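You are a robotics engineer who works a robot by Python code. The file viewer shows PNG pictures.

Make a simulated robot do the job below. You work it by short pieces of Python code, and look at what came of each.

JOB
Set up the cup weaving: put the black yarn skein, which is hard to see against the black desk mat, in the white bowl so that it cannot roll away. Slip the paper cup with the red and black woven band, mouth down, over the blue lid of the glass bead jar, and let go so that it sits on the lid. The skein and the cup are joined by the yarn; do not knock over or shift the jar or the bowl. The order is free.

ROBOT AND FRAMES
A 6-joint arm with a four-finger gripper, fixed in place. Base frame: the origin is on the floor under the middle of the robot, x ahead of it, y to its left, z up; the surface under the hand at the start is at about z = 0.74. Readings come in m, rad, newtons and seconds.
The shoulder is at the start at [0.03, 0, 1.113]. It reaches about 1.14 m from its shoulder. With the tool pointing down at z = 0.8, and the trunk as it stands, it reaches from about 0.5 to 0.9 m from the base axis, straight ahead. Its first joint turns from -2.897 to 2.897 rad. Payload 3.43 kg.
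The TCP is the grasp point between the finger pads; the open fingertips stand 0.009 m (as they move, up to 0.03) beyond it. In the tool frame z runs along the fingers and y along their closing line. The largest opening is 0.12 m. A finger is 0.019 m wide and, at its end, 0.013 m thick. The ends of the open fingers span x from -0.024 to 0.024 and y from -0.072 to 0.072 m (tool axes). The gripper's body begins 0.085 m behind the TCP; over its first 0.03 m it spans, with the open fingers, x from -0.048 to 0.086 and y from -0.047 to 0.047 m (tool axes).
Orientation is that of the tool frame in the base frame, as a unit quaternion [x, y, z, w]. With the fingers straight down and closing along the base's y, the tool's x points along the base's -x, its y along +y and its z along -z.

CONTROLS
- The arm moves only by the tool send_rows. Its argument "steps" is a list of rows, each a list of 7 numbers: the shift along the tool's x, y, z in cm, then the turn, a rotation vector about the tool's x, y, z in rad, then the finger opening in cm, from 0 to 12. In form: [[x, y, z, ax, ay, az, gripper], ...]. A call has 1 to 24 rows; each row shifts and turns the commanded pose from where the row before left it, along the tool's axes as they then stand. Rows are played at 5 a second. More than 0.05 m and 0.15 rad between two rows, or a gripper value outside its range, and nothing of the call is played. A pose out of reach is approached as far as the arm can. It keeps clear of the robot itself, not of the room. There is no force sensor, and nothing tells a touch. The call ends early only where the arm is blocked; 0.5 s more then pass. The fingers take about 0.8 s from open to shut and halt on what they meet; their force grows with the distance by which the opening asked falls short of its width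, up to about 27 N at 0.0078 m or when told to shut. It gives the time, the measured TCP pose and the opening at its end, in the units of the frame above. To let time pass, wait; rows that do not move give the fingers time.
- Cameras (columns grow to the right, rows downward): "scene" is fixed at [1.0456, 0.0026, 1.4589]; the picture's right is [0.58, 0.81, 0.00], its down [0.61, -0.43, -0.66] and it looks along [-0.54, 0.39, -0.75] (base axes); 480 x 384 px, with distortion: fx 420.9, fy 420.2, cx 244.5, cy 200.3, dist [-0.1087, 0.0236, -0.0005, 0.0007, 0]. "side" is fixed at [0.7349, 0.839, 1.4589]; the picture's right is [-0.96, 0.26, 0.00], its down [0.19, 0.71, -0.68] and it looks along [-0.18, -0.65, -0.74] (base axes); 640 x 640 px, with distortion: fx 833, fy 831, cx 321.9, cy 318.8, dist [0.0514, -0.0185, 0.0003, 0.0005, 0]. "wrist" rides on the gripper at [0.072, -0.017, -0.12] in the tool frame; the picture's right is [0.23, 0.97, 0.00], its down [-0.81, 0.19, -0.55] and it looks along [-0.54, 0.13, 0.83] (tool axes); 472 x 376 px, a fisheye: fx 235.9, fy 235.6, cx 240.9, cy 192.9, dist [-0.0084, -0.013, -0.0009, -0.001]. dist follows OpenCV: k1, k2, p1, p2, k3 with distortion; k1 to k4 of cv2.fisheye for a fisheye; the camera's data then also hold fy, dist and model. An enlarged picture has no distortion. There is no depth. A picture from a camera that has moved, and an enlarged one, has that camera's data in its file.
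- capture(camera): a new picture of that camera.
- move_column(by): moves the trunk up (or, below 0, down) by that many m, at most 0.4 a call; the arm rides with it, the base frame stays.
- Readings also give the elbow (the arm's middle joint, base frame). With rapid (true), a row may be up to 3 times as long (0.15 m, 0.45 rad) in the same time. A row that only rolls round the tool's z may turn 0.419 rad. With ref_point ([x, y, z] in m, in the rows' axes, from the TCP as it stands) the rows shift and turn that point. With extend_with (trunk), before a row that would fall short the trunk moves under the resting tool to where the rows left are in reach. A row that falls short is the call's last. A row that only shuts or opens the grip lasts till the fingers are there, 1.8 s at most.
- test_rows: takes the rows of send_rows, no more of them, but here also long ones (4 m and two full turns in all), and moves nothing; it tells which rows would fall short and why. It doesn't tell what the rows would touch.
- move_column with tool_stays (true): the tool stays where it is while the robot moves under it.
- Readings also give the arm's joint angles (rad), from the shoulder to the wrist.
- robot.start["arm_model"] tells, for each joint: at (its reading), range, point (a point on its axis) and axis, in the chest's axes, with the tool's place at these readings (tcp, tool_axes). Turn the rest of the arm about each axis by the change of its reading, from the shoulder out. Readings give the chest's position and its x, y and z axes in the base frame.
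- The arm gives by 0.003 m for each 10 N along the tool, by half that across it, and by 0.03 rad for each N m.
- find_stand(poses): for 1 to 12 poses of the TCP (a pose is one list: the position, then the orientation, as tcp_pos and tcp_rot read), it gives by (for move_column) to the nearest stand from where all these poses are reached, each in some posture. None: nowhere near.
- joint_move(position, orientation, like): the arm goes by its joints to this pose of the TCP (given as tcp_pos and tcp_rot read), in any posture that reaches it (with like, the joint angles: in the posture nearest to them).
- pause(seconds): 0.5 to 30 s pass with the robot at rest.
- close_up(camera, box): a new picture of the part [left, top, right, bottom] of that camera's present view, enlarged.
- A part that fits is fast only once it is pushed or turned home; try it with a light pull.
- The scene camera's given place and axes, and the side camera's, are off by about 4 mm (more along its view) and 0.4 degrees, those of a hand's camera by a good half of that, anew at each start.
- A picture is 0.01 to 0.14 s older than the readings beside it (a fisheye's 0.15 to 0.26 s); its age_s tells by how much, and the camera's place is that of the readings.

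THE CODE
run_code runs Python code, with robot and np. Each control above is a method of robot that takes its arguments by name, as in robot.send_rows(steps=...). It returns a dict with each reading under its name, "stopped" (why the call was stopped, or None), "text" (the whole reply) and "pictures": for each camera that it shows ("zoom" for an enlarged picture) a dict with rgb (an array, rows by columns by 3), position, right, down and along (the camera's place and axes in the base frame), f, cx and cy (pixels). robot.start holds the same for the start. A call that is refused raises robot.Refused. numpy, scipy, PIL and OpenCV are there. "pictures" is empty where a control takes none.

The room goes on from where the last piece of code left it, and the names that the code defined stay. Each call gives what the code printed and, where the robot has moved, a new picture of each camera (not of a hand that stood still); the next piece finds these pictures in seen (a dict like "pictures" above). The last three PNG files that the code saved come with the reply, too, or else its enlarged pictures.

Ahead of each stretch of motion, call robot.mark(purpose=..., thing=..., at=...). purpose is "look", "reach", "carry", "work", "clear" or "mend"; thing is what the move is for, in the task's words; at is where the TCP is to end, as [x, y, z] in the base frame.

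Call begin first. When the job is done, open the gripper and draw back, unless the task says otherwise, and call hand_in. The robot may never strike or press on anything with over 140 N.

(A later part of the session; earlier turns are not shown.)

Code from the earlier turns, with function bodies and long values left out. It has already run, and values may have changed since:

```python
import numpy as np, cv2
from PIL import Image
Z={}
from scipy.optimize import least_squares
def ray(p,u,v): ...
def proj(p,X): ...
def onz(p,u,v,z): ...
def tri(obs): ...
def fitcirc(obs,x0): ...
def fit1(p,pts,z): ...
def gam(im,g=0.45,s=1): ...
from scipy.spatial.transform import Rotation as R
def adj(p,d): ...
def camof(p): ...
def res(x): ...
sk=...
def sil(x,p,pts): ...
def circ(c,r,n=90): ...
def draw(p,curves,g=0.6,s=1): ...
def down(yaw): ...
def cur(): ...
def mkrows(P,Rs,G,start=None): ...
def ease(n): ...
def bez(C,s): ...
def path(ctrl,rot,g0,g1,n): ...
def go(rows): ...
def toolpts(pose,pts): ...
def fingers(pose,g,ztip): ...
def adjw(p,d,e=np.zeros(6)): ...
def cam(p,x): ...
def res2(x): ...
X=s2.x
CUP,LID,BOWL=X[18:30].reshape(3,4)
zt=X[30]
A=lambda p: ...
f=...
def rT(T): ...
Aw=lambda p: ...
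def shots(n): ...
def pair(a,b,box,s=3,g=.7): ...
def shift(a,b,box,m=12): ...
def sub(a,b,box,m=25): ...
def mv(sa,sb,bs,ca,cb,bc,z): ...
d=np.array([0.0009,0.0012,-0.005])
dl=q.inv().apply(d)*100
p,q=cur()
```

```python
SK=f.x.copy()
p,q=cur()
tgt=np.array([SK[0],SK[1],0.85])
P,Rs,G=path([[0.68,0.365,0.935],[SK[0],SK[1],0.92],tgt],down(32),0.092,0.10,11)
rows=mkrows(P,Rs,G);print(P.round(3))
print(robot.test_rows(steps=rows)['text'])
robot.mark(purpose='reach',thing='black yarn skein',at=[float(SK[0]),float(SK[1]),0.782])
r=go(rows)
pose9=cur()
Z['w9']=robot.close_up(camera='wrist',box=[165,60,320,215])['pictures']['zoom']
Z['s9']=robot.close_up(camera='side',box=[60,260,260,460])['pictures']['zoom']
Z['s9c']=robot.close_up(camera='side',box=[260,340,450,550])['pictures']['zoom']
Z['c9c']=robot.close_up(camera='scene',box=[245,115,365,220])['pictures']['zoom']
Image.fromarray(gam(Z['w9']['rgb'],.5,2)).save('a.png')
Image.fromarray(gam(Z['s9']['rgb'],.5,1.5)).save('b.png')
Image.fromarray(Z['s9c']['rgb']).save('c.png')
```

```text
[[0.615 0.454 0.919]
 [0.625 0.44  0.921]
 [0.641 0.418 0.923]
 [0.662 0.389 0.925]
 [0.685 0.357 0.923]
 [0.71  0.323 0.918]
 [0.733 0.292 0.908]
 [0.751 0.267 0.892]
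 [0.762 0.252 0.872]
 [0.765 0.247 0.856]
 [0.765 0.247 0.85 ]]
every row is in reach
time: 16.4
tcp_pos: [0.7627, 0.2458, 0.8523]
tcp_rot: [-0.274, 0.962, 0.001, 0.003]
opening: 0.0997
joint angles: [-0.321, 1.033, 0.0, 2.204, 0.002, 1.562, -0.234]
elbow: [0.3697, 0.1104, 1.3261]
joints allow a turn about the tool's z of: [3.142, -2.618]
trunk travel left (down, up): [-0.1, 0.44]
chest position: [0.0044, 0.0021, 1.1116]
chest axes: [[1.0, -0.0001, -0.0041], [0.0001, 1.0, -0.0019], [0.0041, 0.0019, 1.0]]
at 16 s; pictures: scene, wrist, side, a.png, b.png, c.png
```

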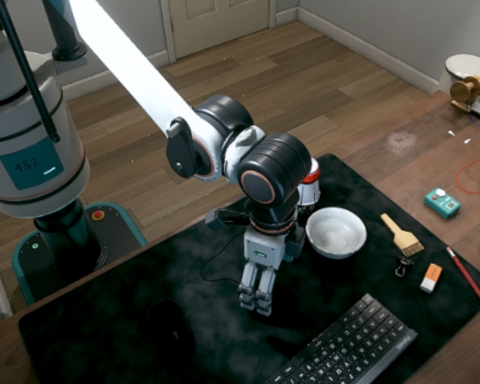

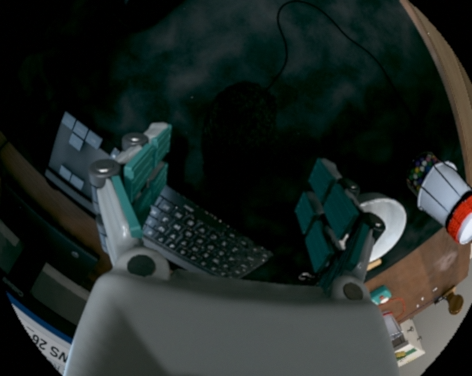

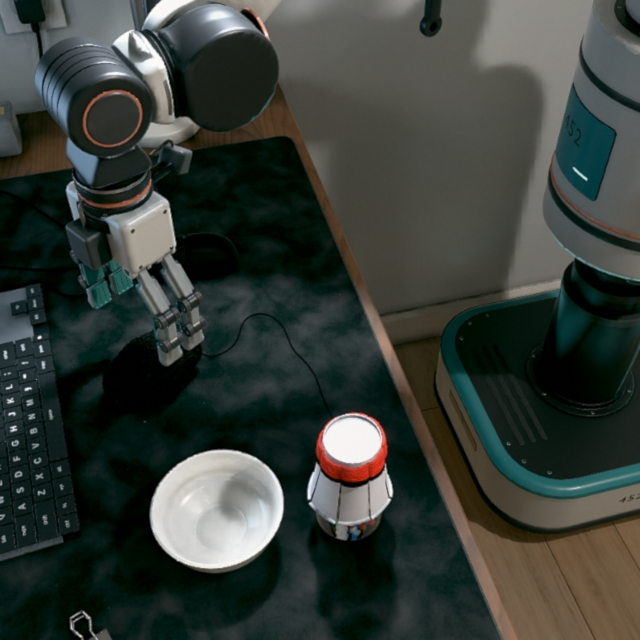

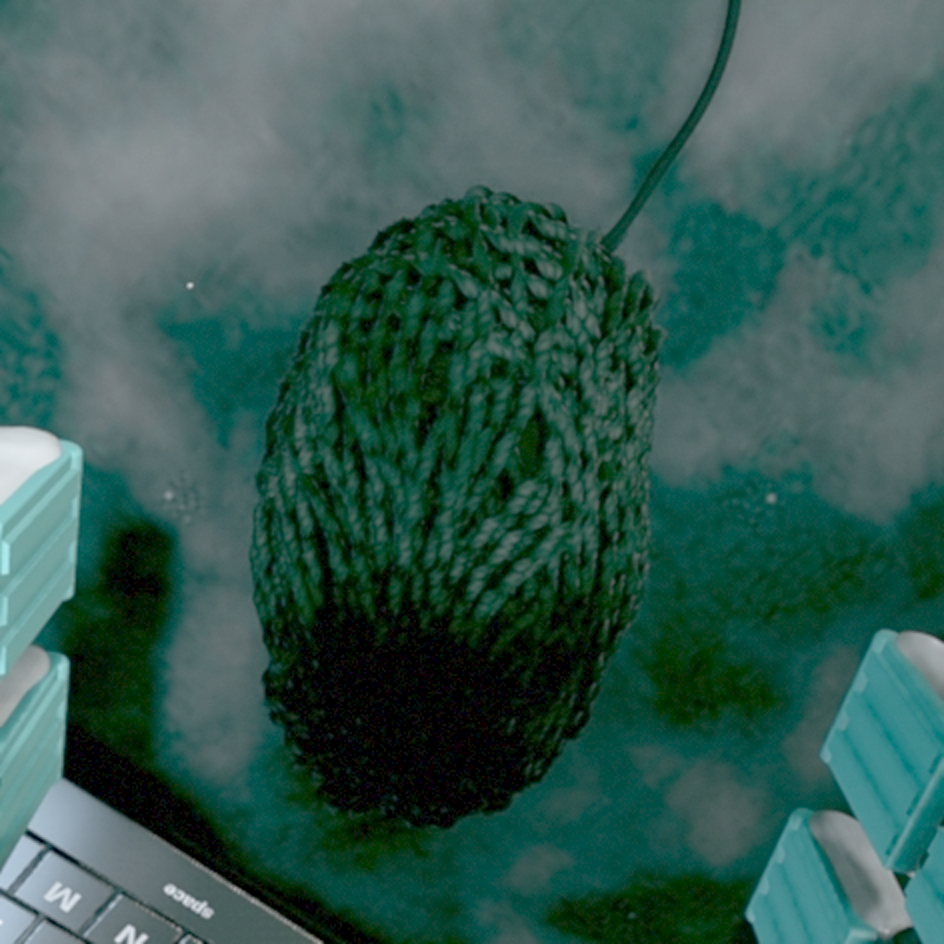

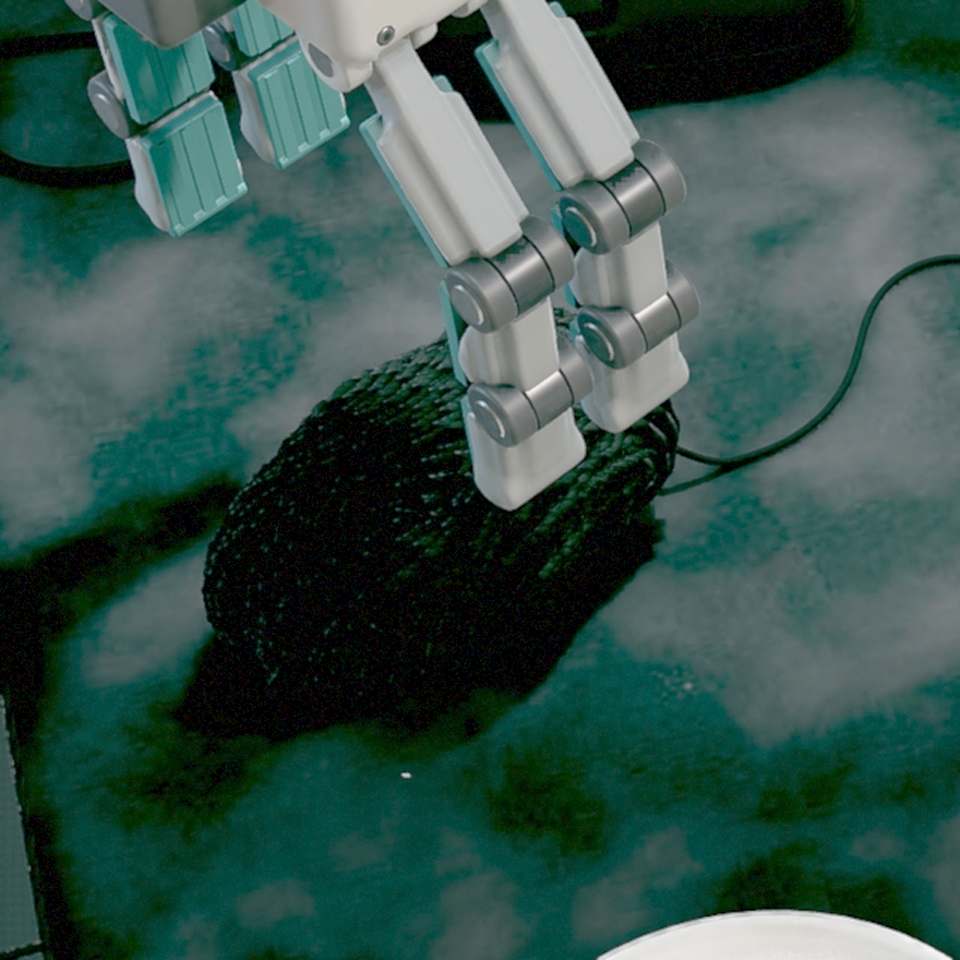

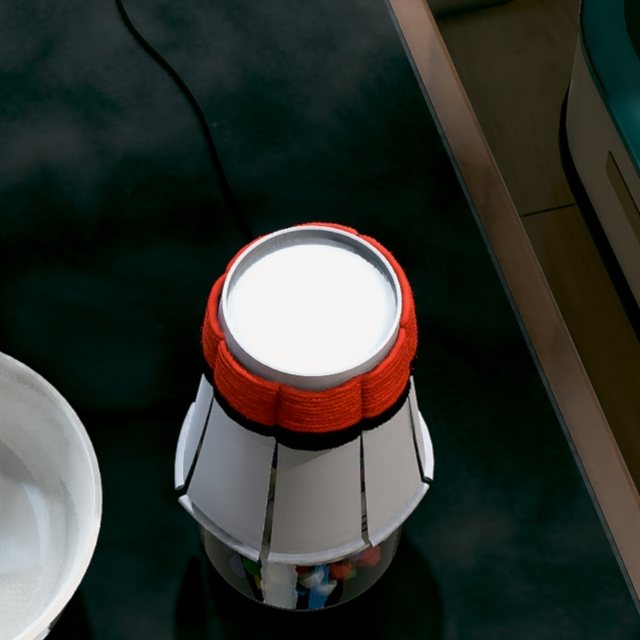

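```python
o9=np.array([(480,187),(420,212),(375,240),(330,280),(295,350),(265,440),(252,540),(258,615),(265,690),(290,755),(335,808),(440,826),(510,803),(550,765),(590,715),(615,645),(645,580),(652,480),(660,370),(655,290),(610,245),(560,207)])/2
sk2=[(A(p),pts) for p,pts in sk]+[(Aw(Z['w9']),o9)]
f=least_squares(lambda x:np.r_[np.concatenate([sil(x,p,pts) for p,pts in sk2]),(x[2]-x[5]-zt)*2],SK)
SK=f.x;print(SK.round(4),np.degrees(SK[6]),np.std(f.fun))
Pp=onz(Aw(Z['w9']),o9[:,0],o9[:,1],SK[2]);L=R.from_euler('z',32,degrees=True).inv().apply(Pp-SK[:3]);print((L[:,:2]*1000).round(0).tolist())
print('speck',onz(Aw(Z['w9']),771/2,497/2,zt),X[33:35])
# bowl: floor circle, inner rim, outer silhouette
fl=[(A(Z['side_bowl']),[(244,392),(345,292),(441,375),(335,472),(270,330),(275,452),(415,435)]),(A(Z['sc_jar']),[(226,298),(265,268),(310,305),(272,334)]),(Aw(Z['w2_b']),np.array([(362,365),(500,463),(645,370),(400,440),(610,430)])/2)]
print('floor',fitcirc(fl,[.73,.444,.745,.025]))
print('inner rim',fit1(A(Z['side_bowl']),[(85,335),(568,290),(305,523),(150,472),(500,445)],BOWL[2]))
for p,pts in [(Aw(Z['w2_b']),np.array([(530,171),(400,193),(290,250),(225,320),(660,195)])/2),(A(Z['sc_jar']),[(285,361),(230,347),(200,320)]),(A(Z['side_bowl']),[(320,556),(420,535),(230,535)])]:
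    pts=np.array(pts,float)
    print([ (round(h,3),np.linalg.norm(onz(p,pts[:,0],pts[:,1],BOWL[2]-h)[:,:2]-BOWL[:2],axis=1).min().round(4)) for h in np.arange(0,.046,.005)])
cf=[(A(Z['s9c']),[(219,303),(312,226),(402,298),(312,376),(250,244),(375,245),(378,352),(245,355)]),(Aw(Z['w8']),[(147,270),(223,197),(300,268),(223,341)])]
print('cup top',fitcirc(cf,[.61,.457,.866,.0256]))
```

```text
[0.7656 0.2464 0.7671 0.057  0.0347 0.0274 0.5706 2.3823] 32.694250498308335 0.001073520053959427
[[-56.0, -9.0], [-51.0, -17.0], [-46.0, -23.0], [-38.0, -29.0], [-27.0, -33.0], [-11.0, -35.0], [7.0, -35.0], [21.0, -32.0], [36.0, -29.0], [49.0, -22.0], [59.0, -11.0], [58.0, 11.0], [50.0, 23.0], [39.0, 29.0], [27.0, 33.0], [11.0, 33.0], [-2.0, 35.0], [-20.0, 30.0], [-37.0, 26.0], [-49.0, 21.0], [-53.0, 12.0], [-57.0, 3.0]]
speck [[0.72168332 0.28984202 0.74006398]] [0.72152773 0.29150447]
floor (array([0.73012497, 0.44350912, 0.74771469, 0.02449362]), np.float64(0.0006127368110248642))
inner rim (array([0.7301, 0.4417, 0.058 ]), np.float64(0.00024))
[(np.float64(0.0), np.float64(0.0635)), (np.float64(0.005), np.float64(0.0607)), (np.float64(0.01), np.float64(0.0581)), (np.float64(0.015), np.float64(0.0557)), (np.float64(0.02), np.float64(0.0536)), (np.float64(0.025), np.float64(0.0515)), (np.float64(0.03), np.float64(0.0479)), (np.float64(0.035), np.float64(0.0442)), (np.float64(0.04), np.float64(0.0405)), (np.float64(0.045), np.float64(0.0369))]
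[(np.float64(0.0), np.float64(0.0639)), (np.float64(0.005), np.float64(0.0609)), (np.float64(0.01), np.float64(0.058)), (np.float64(0.015), np.float64(0.0552)), (np.float64(0.02), np.float64(0.0525)), (np.float64(0.025), np.float64(0.0499)), (np.float64(0.03), np.float64(0.0475)), (np.float64(0.035), np.float64(0.0447)), (np.float64(0.04), np.float64(0.0414)), (np.float64(0.045), np.float64(0.0381))]
[(np.float64(0.0), np.float64(0.0614)), (np.float64(0.005), np.float64(0.0593)), (np.float64(0.01), np.float64(0.0573)), (np.float64(0.015), np.float64(0.0554)), (np.float64(0.02), np.float64(0.0534)), (np.float64(0.025), np.float64(0.0516)), (np.float64(0.03), np.float64(0.0497)), (np.float64(0.035), np.float64(0.0473)), (np.float64(0.04), np.float64(0.045)), (np.float64(0.045), np.float64(0.0427))]
cup top (array([0.6096039 , 0.45846386, 0.8680823 , 0.02513481]), np.float64(0.0004389712190854811))
at 16 s; pictures: none, as the robot has not moved
```

```python
hs=np.array([0,.01,.02,.03,.035,.038]);rs=np.array([.0572,.0548,.050,.0415,.033,.0245])
def floorz(r):
    z=BOWL[2]-np.interp(r,rs[::-1],hs[::-1]);return np.where(r>0.0597,0.74,z)
def surf(a,b,h,n):
    u=np.linspace(-1,1,121);u=np.sin(u*np.pi/2);v=np.linspace(0,2*np.pi,60);U,V=np.meshgrid(u,v);k=(1-np.abs(U)**n)**(1/n)
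    return np.stack([a*U,b*k*np.cos(V),h*k*np.sin(V)],-1).reshape(-1,3)
for dims in[(.057,.0347,.0274,2.38),(.055,.033,.0265,2.0)]:
    S=surf(*dims);print(dims)
    for pit in(0,5,10,15,20,30,45,60):
        Q=R.from_euler('y',pit,degrees=True).apply(S);best=[]
        for dx in np.arange(-.03,.0101,.001):
            best.append(((floorz(np.hypot(Q[:,0]+dx,Q[:,1]))-Q[:,2]).max(),dx))
        z,dx=min(best);print('  pitch',pit,'centre-rim mm',round((z-BOWL[2])*1000,1),'dx',round(dx,3),'low-floor',round((z+Q[:,2].min()-0.7475)*1000,1))
```

```text
(0.057, 0.0347, 0.0274, 2.38)
  pitch 0 centre-rim mm 2.5 dx 0.0 low-floor 13.0
  pitch 5 centre-rim mm 3.0 dx -0.001 low-floor 12.8
  pitch 10 centre-rim mm 1.4 dx -0.002 low-floor 9.7
  pitch 15 centre-rim mm 0.6 dx -0.004 low-floor 6.9
  pitch 20 centre-rim mm -0.8 dx -0.006 low-floor 3.2
  pitch 30 centre-rim mm 1.1 dx -0.013 low-floor -0.0
  pitch 45 centre-rim mm 8.6 dx -0.027 low-floor -0.0
  pitch 60 centre-rim mm 14.4 dx -0.03 low-floor -0.0
(0.055, 0.033, 0.0265, 2.0)
  pitch 0 centre-rim mm -6.6 dx 0.0 low-floor 4.9
  pitch 5 centre-rim mm -5.4 dx -0.001 low-floor 5.8
  pitch 10 centre-rim mm -5.0 dx -0.003 low-floor 5.2
  pitch 15 centre-rim mm -4.8 dx -0.004 low-floor 3.9
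  pitch 20 centre-rim mm -5.6 dx -0.007 low-floor 1.2
  pitch 30 centre-rim mm -2.2 dx -0.015 low-floor -0.0
  pitch 45 centre-rim mm 5.2 dx -0.027 low-floor -0.0
  pitch 60 centre-rim mm 11.4 dx -0.03 low-floor -0.0
at 16 s; pictures: none, as the robot has not moved
```

```python
tgt=np.array([SK[0],SK[1]+0.0005,0.789])
P,Rs,G=path([[tgt[0],tgt[1],0.83],tgt],down(32.5),0.10,0.09,5)
rows=mkrows(P,Rs,G)+[[0,0,0,0,0,0,5.8]]
robot.mark(purpose='reach',thing='black yarn skein',at=tgt.tolist())
r=go(rows)
pose10=cur()
Z['w10']=robot.close_up(camera='wrist',box=[150,70,330,250])['pictures']['zoom']
Z['s10']=robot.close_up(camera='side',box=[70,280,240,450])['pictures']['zoom']
Z['c10']=robot.close_up(camera='scene',box=[220,255,330,345])['pictures']['zoom']
Image.fromarray(gam(Z['w10']['rgb'],.5,2)).save('a.png')
Image.fromarray(gam(Z['s10']['rgb'],.5,1.5)).save('b.png')
Image.fromarray(gam(Z['c10']['rgb'],.5,2)).save('c.png')
```

```text
time: 18.3
tcp_pos: [0.7677, 0.2468, 0.7895]
tcp_rot: [-0.282, 0.959, 0.001, -0.001]
opening: 0.0596
joint angles: [-0.323, 1.148, 0.0, 2.271, 0.0, 1.567, -0.246]
elbow: [0.3902, 0.1195, 1.2865]
joints allow a turn about the tool's z of: [3.142, -2.618]
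trunk travel left (down, up): [-0.1, 0.44]
chest position: [0.004, 0.0019, 1.1116]
chest axes: [[1.0, 0.0, -0.0038], [0.0, 1.0, -0.0017], [0.0038, 0.0017, 1.0]]
at 18 s; pictures: scene, wrist, side, a.png, b.png, c.png
```

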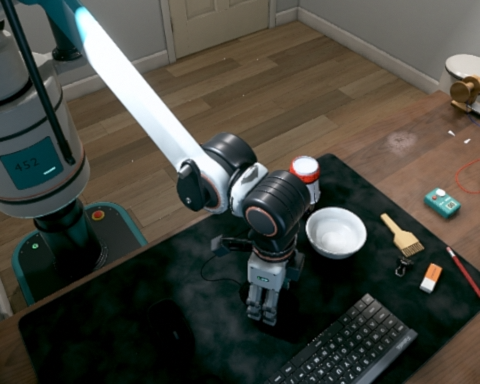

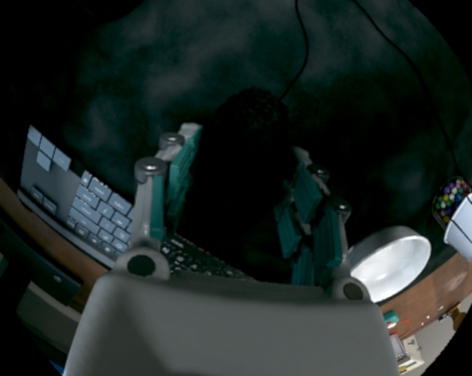

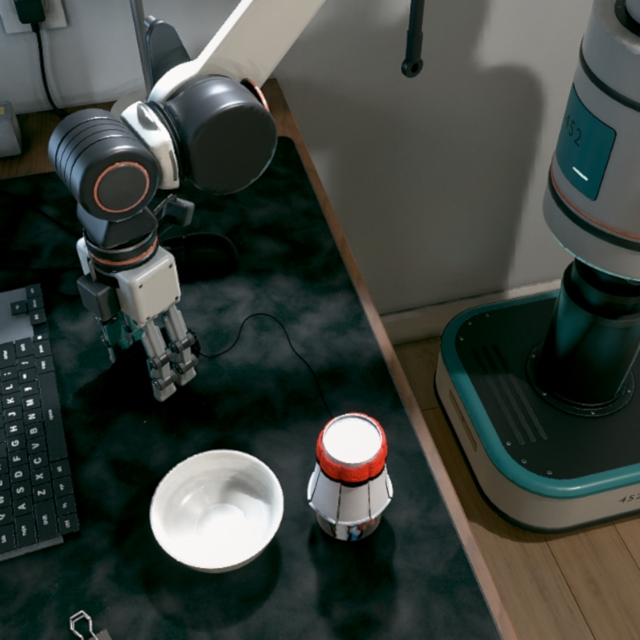

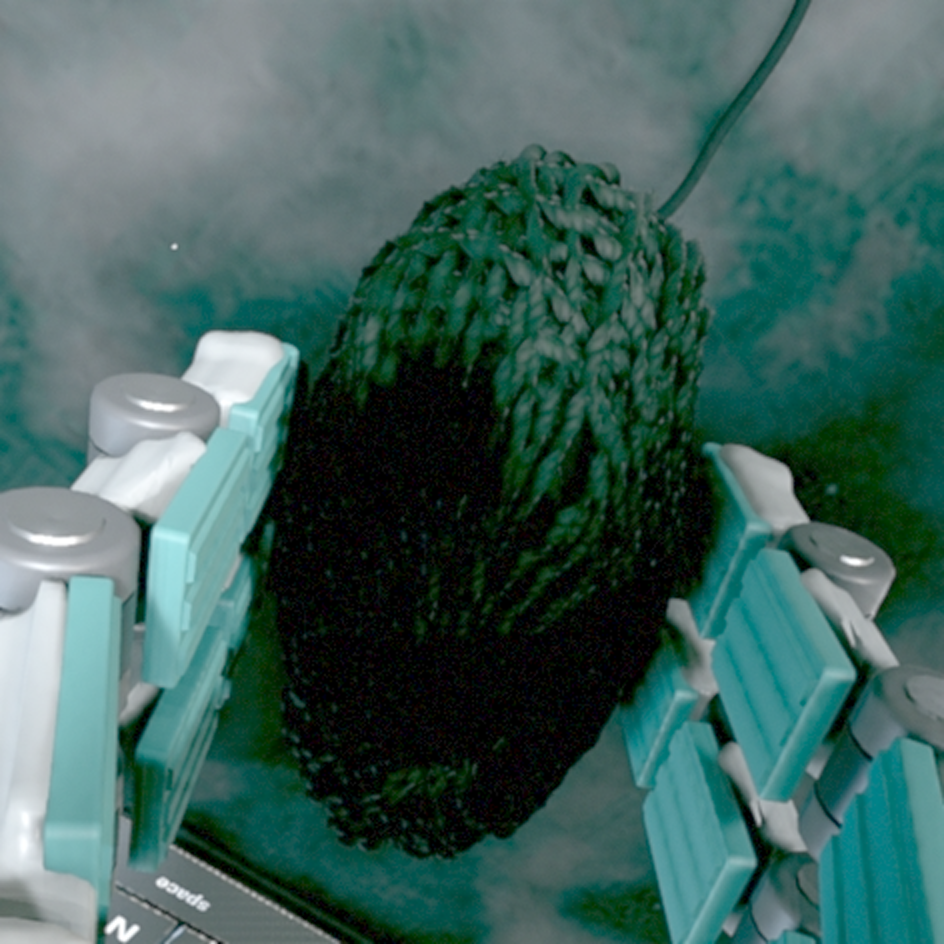

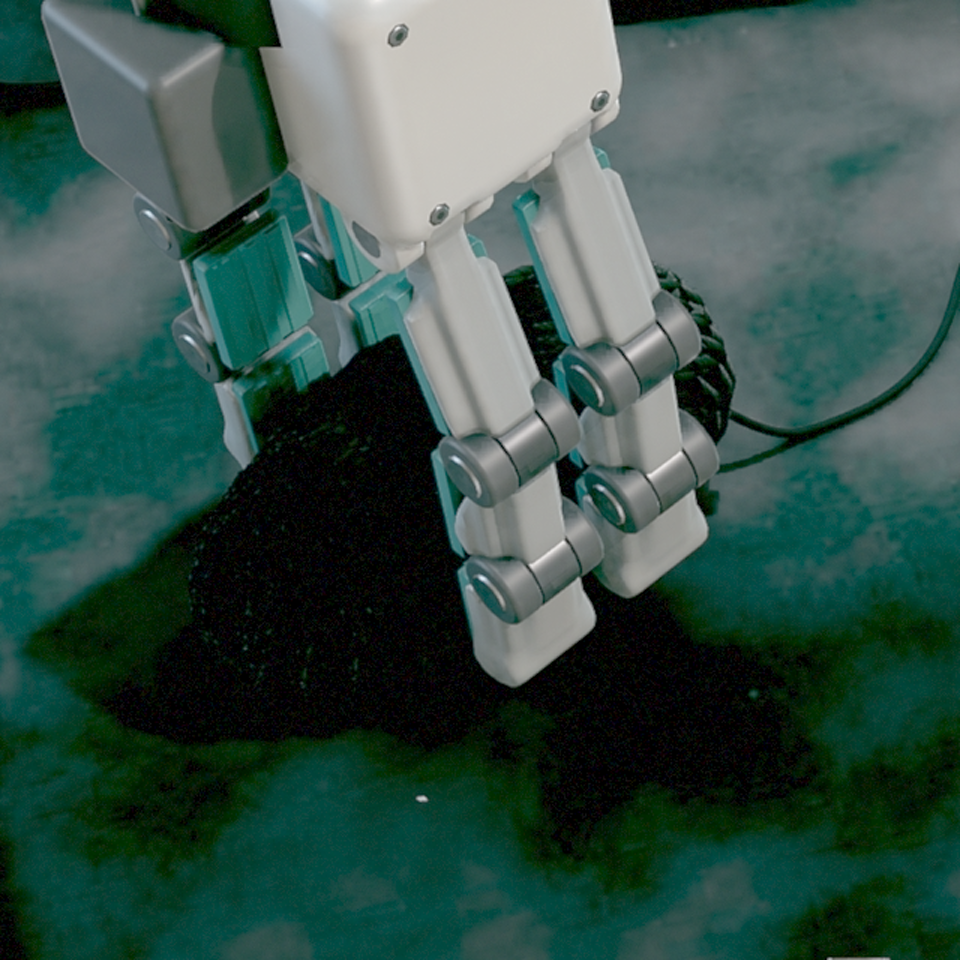

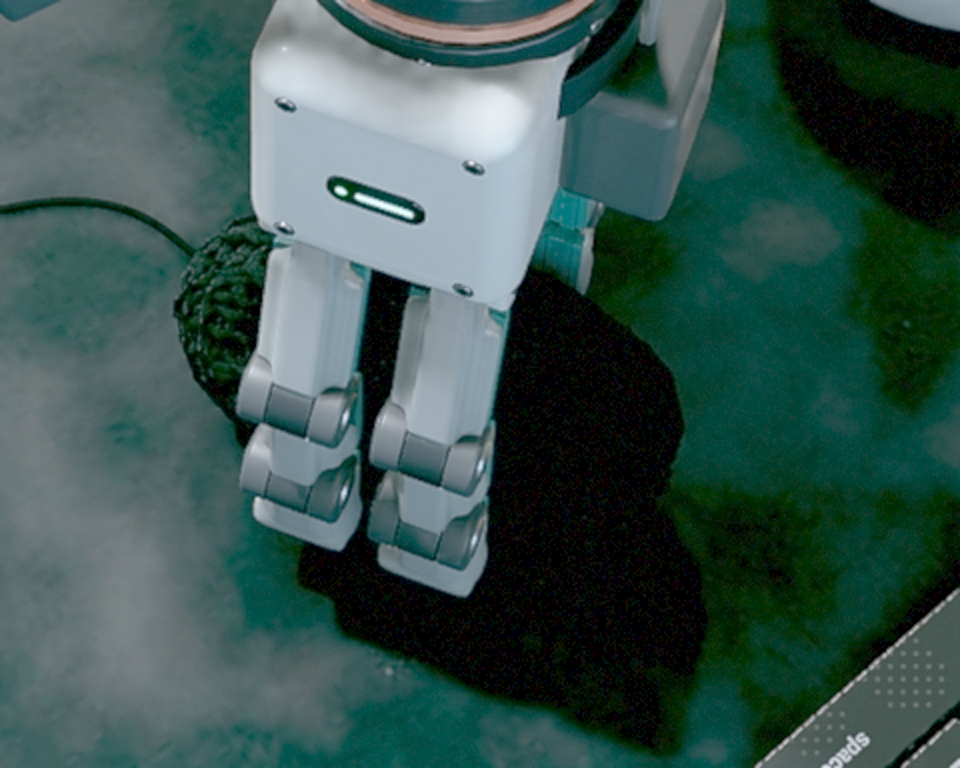

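```python
p,q=cur()
offs=p-SK[:3];print(offs)
tgt=np.array([BOWL[0]+offs[0],BOWL[1]+offs[1],0.842])
P,Rs,G=path([[p[0],p[1],0.87],[p[0]-.005,p[1]+.04,0.885],[tgt[0],tgt[1]-.01,0.89],tgt],q,0.058,0.058,13)
for x in P: print(x.round(3),'gap xy',round(np.linalg.norm(x[:2]-BOWL[:2])-0.06-0.05,3),'bottom over rim',round(x[2]-0.0495-BOWL[2],3))
rows=mkrows(P,Rs,G)
print(robot.test_rows(steps=rows)['text'])
robot.mark(purpose='carry',thing='black yarn skein',at=[float(tgt[0]),float(tgt[1]),0.808])
r=go(rows)
pose11=cur()
def shotsb(n):
    Z['w%d'%n]=robot.close_up(camera='wrist',box=[140,50,340,250])['pictures']['zoom']
    Z['s%d'%n]=robot.close_up(camera='side',box=[120,400,320,600])['pictures']['zoom']
    Z['c%d'%n]=robot.close_up(camera='scene',box=[275,170,395,270])['pictures']['zoom']
    cv=[(circ(BOWL,BOWL[3]),(255,0,255))]
    Image.fromarray(draw(Aw(Z['w%d'%n]),cv,.55,2)).save('a.png')
    Image.fromarray(draw(A(Z['s%d'%n]),cv,.55,1.5)).save('b.png')
    Image.fromarray(draw(A(Z['c%d'%n]),cv,.55,2)).save('c.png')
shotsb(11)
```

```text
[0.00205633 0.00037422 0.02240098]
[0.768 0.247 0.793] gap xy 0.09 bottom over rim -0.042
[0.768 0.247 0.805] gap xy 0.09 bottom over rim -0.03
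[0.767 0.251 0.822] gap xy 0.087 bottom over rim -0.013
[0.766 0.261 0.844] gap xy 0.076 bottom over rim 0.009
[0.762 0.282 0.862] gap xy 0.055 bottom over rim 0.027
[0.757 0.311 0.872] gap xy 0.026 bottom over rim 0.037
[0.751 0.342 0.876] gap xy -0.006 bottom over rim 0.041
[0.745 0.372 0.876] gap xy -0.037 bottom over rim 0.041
[0.74  0.399 0.872] gap xy -0.065 bottom over rim 0.037
[0.736 0.422 0.865] gap xy -0.087 bottom over rim 0.03
[0.733 0.436 0.855] gap xy -0.102 bottom over rim 0.02
[0.732 0.443 0.846] gap xy -0.108 bottom over rim 0.011
[0.732 0.444 0.842] gap xy -0.108 bottom over rim 0.007
every row is in reach
time: 21.5
tcp_pos: [0.7306, 0.4469, 0.841]
tcp_rot: [-0.281, 0.96, 0.0, 0.0]
opening: 0.0588
joint angles: [-0.565, 1.19, 0.0, 2.054, 0.0, 1.567, -0.003]
elbow: [0.3544, 0.2099, 1.2699]
joints allow a turn about the tool's z of: [2.967, -2.967]
trunk travel left (down, up): [-0.1, 0.44]
chest position: [0.0048, 0.0035, 1.1127]
chest axes: [[1.0, 0.0001, -0.004], [-0.0001, 1.0, -0.0029], [0.004, 0.0029, 1.0]]
at 22 s; pictures: scene, wrist, side, a.png, b.png, c.png
```

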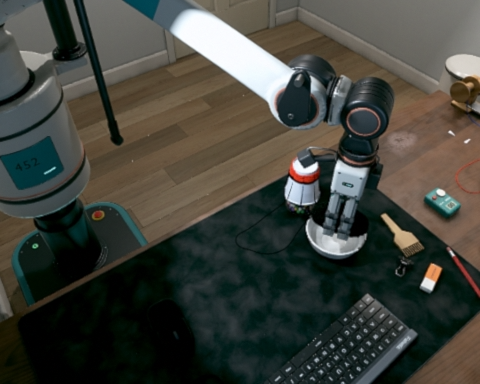

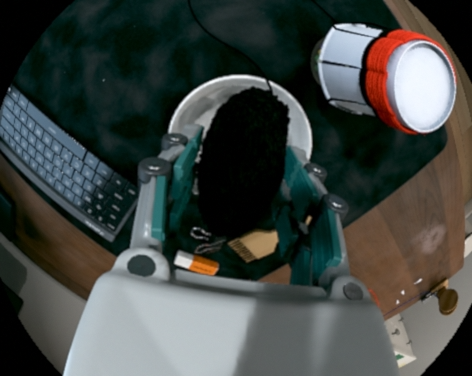

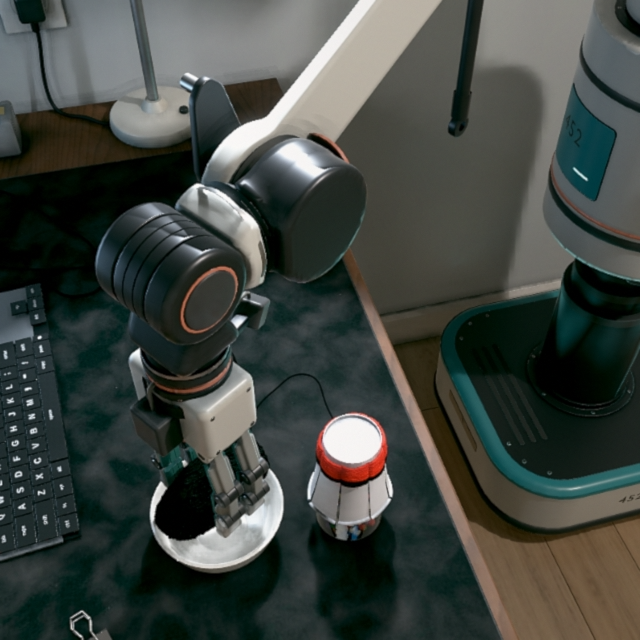

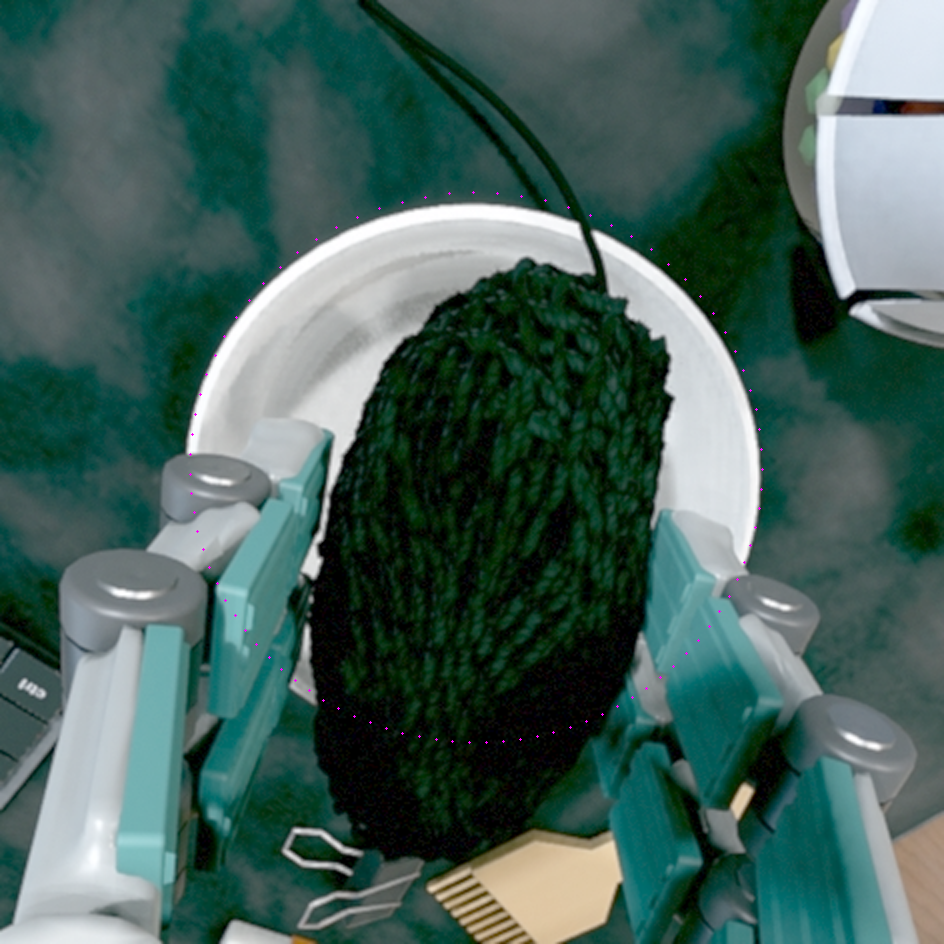

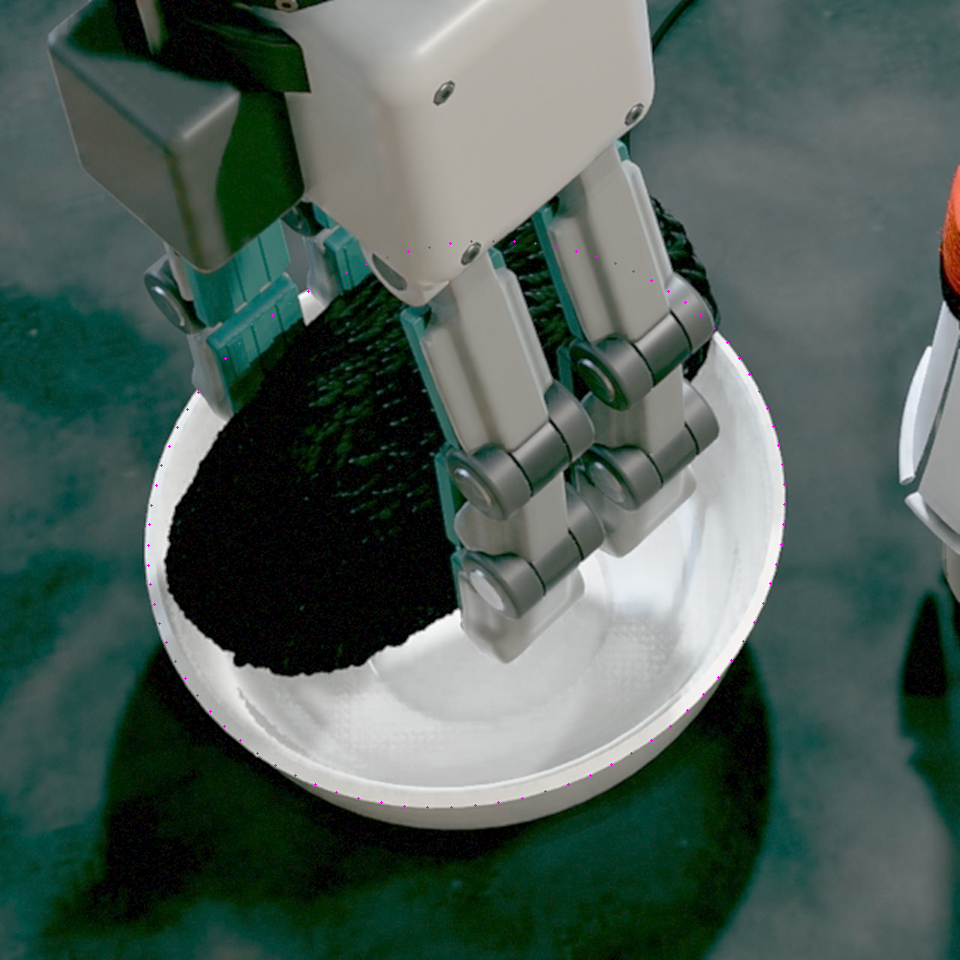

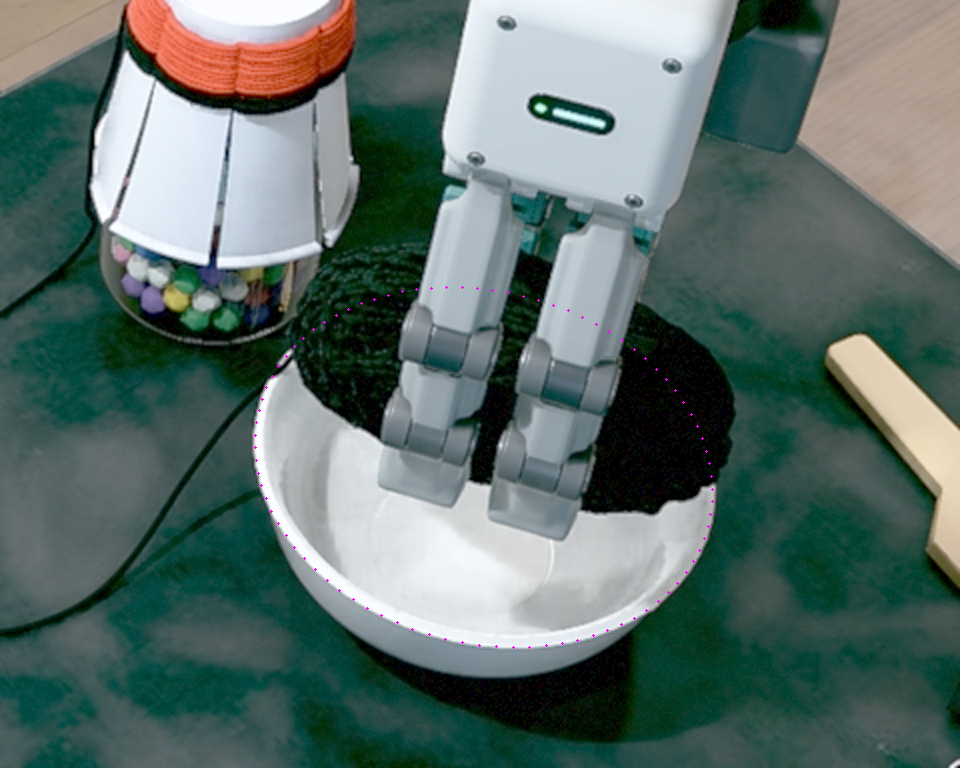

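```python
o_w=np.array([(525,260),(470,290),(400,342),(360,415),(330,510),(312,640),(316,745),(335,805),(365,850),(440,860),(520,835),(570,770),(660,490),(672,400),(665,342),(625,300),(570,272)])/2
o_s=np.array([(167,560),(175,510),(215,440),(185,615),(235,660),(310,675),(370,660),(440,620),(660,205),(700,260),(718,310),(700,370)])/1.5
o_c=np.array([(290,335),(300,285),(340,252),(400,244),(310,390),(370,432),(650,313),(705,350),(734,410),(725,470),(700,493),(650,513),(600,511)])/2
obs=[(A(Z['s11']),o_s),(A(Z['c11']),o_c)]
g=least_squares(lambda x:np.r_[np.concatenate([sil(x,p,pts) for p,pts in obs]),(x[4]-0.032)*.5,(x[5]-0.0274)*.5,(x[7]-2.38)*.01],[.73,.445,.818,*SK[3:]])
print('fixed cams',g.x.round(4),np.degrees(g.x[6]),np.std(g.fun),'bowl',BOWL.round(4))
rim=fit1(Aw(Z['w11']),np.array([(187,445),(235,325),(330,242),(470,204),(620,247),(720,345),(760,470),(745,560),(292,688)])/2,BOWL[2]);print('rim by wrist',rim)
g2=least_squares(lambda x:np.r_[sil(x,Aw(Z['w11']),o_w),(x[2]-g.x[2])*3,(x[5]-0.0274)*.5,(x[7]-2.38)*.01],g.x)
print('wrist',g2.x.round(4),np.degrees(g2.x[6]),np.std(g2.fun))
```

```text
fixed cams [0.7306 0.4454 0.8195 0.0575 0.0288 0.0276 0.5159 2.3953] 29.55681103908122 0.0005412149817984619 bowl [0.7301 0.4435 0.7855 0.0597]
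rim by wrist (array([0.7322, 0.4448, 0.0601]), np.float64(0.00024))
wrist [0.733  0.4464 0.8195 0.0577 0.0284 0.0273 0.5703 2.3915] 32.678251688115765 0.0006282944917928048
at 22 s; pictures: none, as the robot has not moved
```

```python
p,q=cur()
tgt=p+np.array([-0.0006,-0.0018,-0.038])
P,Rs,G=path([[tgt[0],tgt[1],p[2]-.004],[tgt[0],tgt[1],p[2]-.015],tgt],q,0.058,0.058,6)
robot.mark(purpose='carry',thing='black yarn skein',at=tgt.tolist())
r=go(mkrows(P,Rs,G))
shotsb(12)
print('bowl side',sub('s11','s12',(150,490,480,560)),'bowl scene',sub('c11','c12',(135,260,300,342)))
```

```text
time: 23.3
tcp_pos: [0.7308, 0.4431, 0.8069]
tcp_rot: [-0.28, 0.96, 0.001, -0.002]
opening: 0.0616
joint angles: [-0.562, 1.243, 0.0, 2.098, 0.003, 1.571, -0.007]
elbow: [0.3636, 0.2085, 1.247]
joints allow a turn about the tool's z of: [2.967, -2.967]
trunk travel left (down, up): [-0.1, 0.44]
chest position: [0.0041, 0.0026, 1.114]
chest axes: [[1.0, 0.0, -0.003], [0.0, 1.0, -0.0022], [0.003, 0.0022, 1.0]]
bowl side (array([0.15096983, 1.0177485 ], dtype=float32), 0.8774152994155884) bowl scene (array([-0.01411518,  1.9254316 ], dtype=float32), 0.6146975755691528)
at 23 s; pictures: scene, wrist, side, a.png, b.png, c.png
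```

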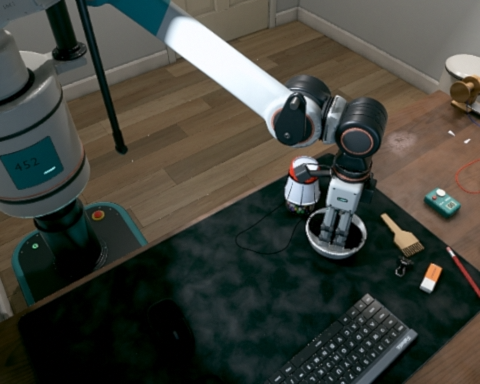

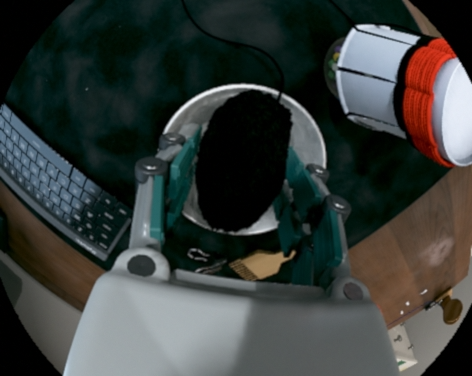

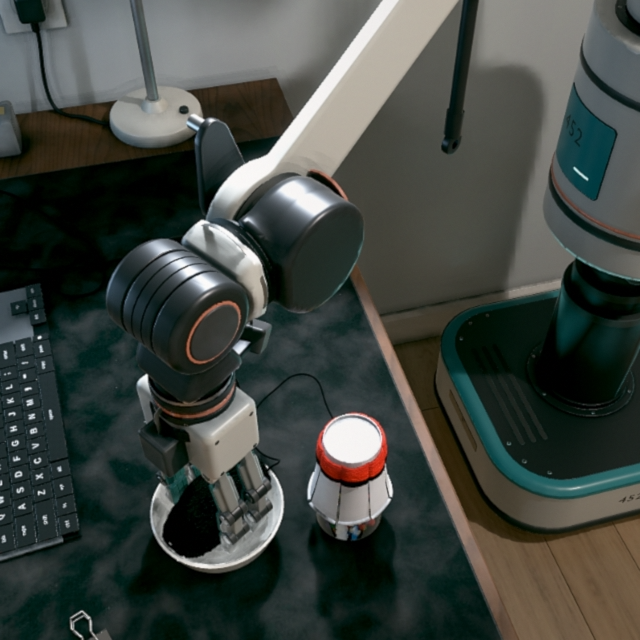

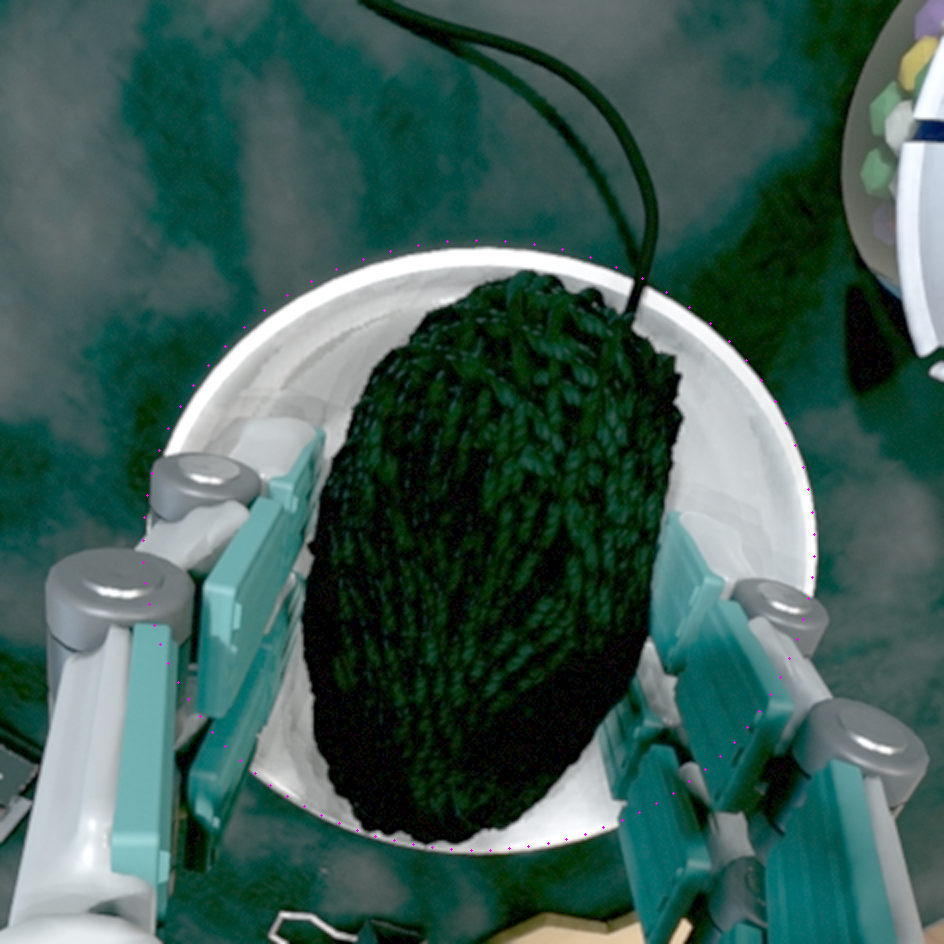

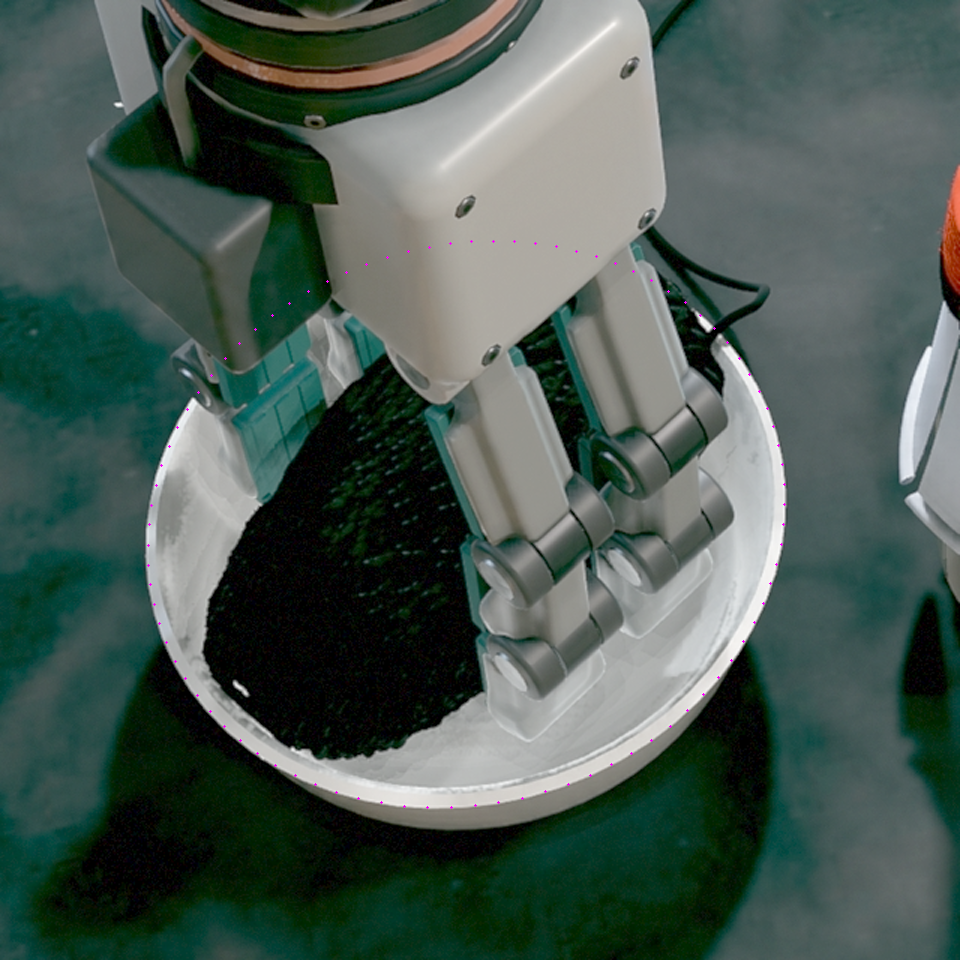

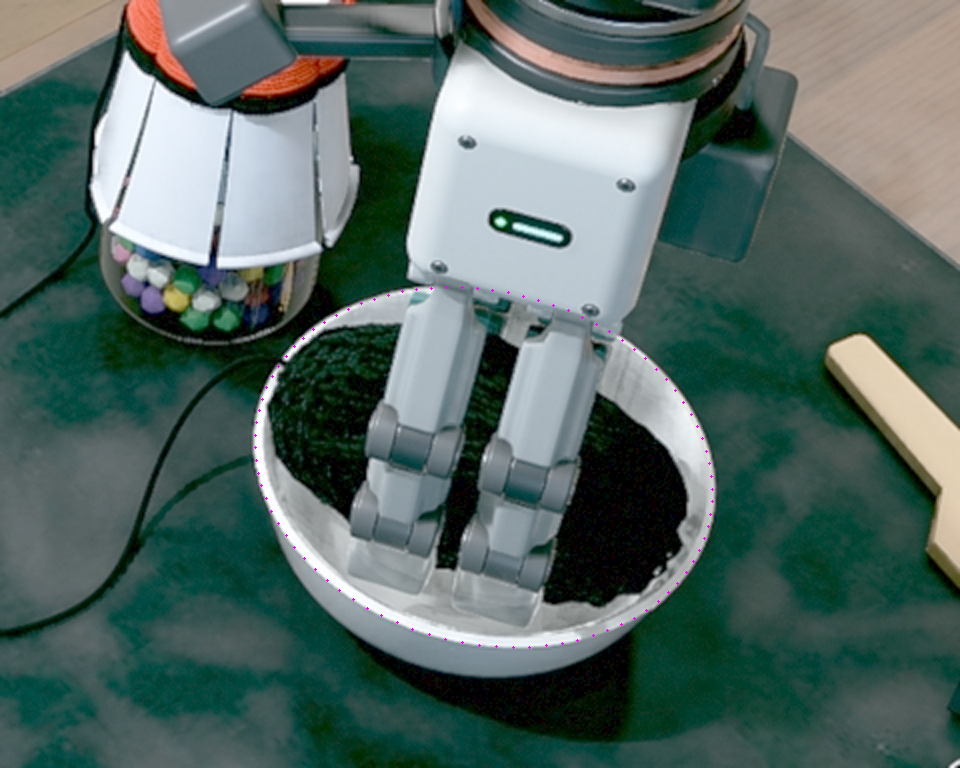

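```python
p,q=cur()
dz=[0.5,1.1,2.0,3.0,3.4,3.0,2.0,0.8];gs=[7.7,8.2,8.9,9.6,10.3,11.0,11.6,12.0]
rows=[[0,0,-.3,0,0,0,6.2],[0,0,0,0,0,0,7.3]]+[[0,0,-a,0,0,0,b] for a,b in zip(dz,gs)]
robot.mark(purpose='clear',thing='black yarn skein',at=[float(p[0]),float(p[1]),float(p[2]+0.157)])
r=go(rows)
shotsb(13)
```

```text
time: 26.0
tcp_pos: [0.7324, 0.4449, 0.9642]
tcp_rot: [-0.28, 0.96, -0.001, -0.001]
opening: 0.1202
joint angles: [-0.565, 1.042, 0.0, 1.864, -0.002, 1.569, -0.003]
elbow: [0.3345, 0.1919, 1.3211]
joints allow a turn about the tool's z of: [2.967, -2.967]
trunk travel left (down, up): [-0.1, 0.44]
chest position: [0.0046, 0.0035, 1.1131]
chest axes: [[1.0, 0.0, -0.0039], [0.0, 1.0, -0.0028], [0.0039, 0.0028, 1.0]]
at 26 s; pictures: scene, wrist, side, a.png, b.png, c.png
```

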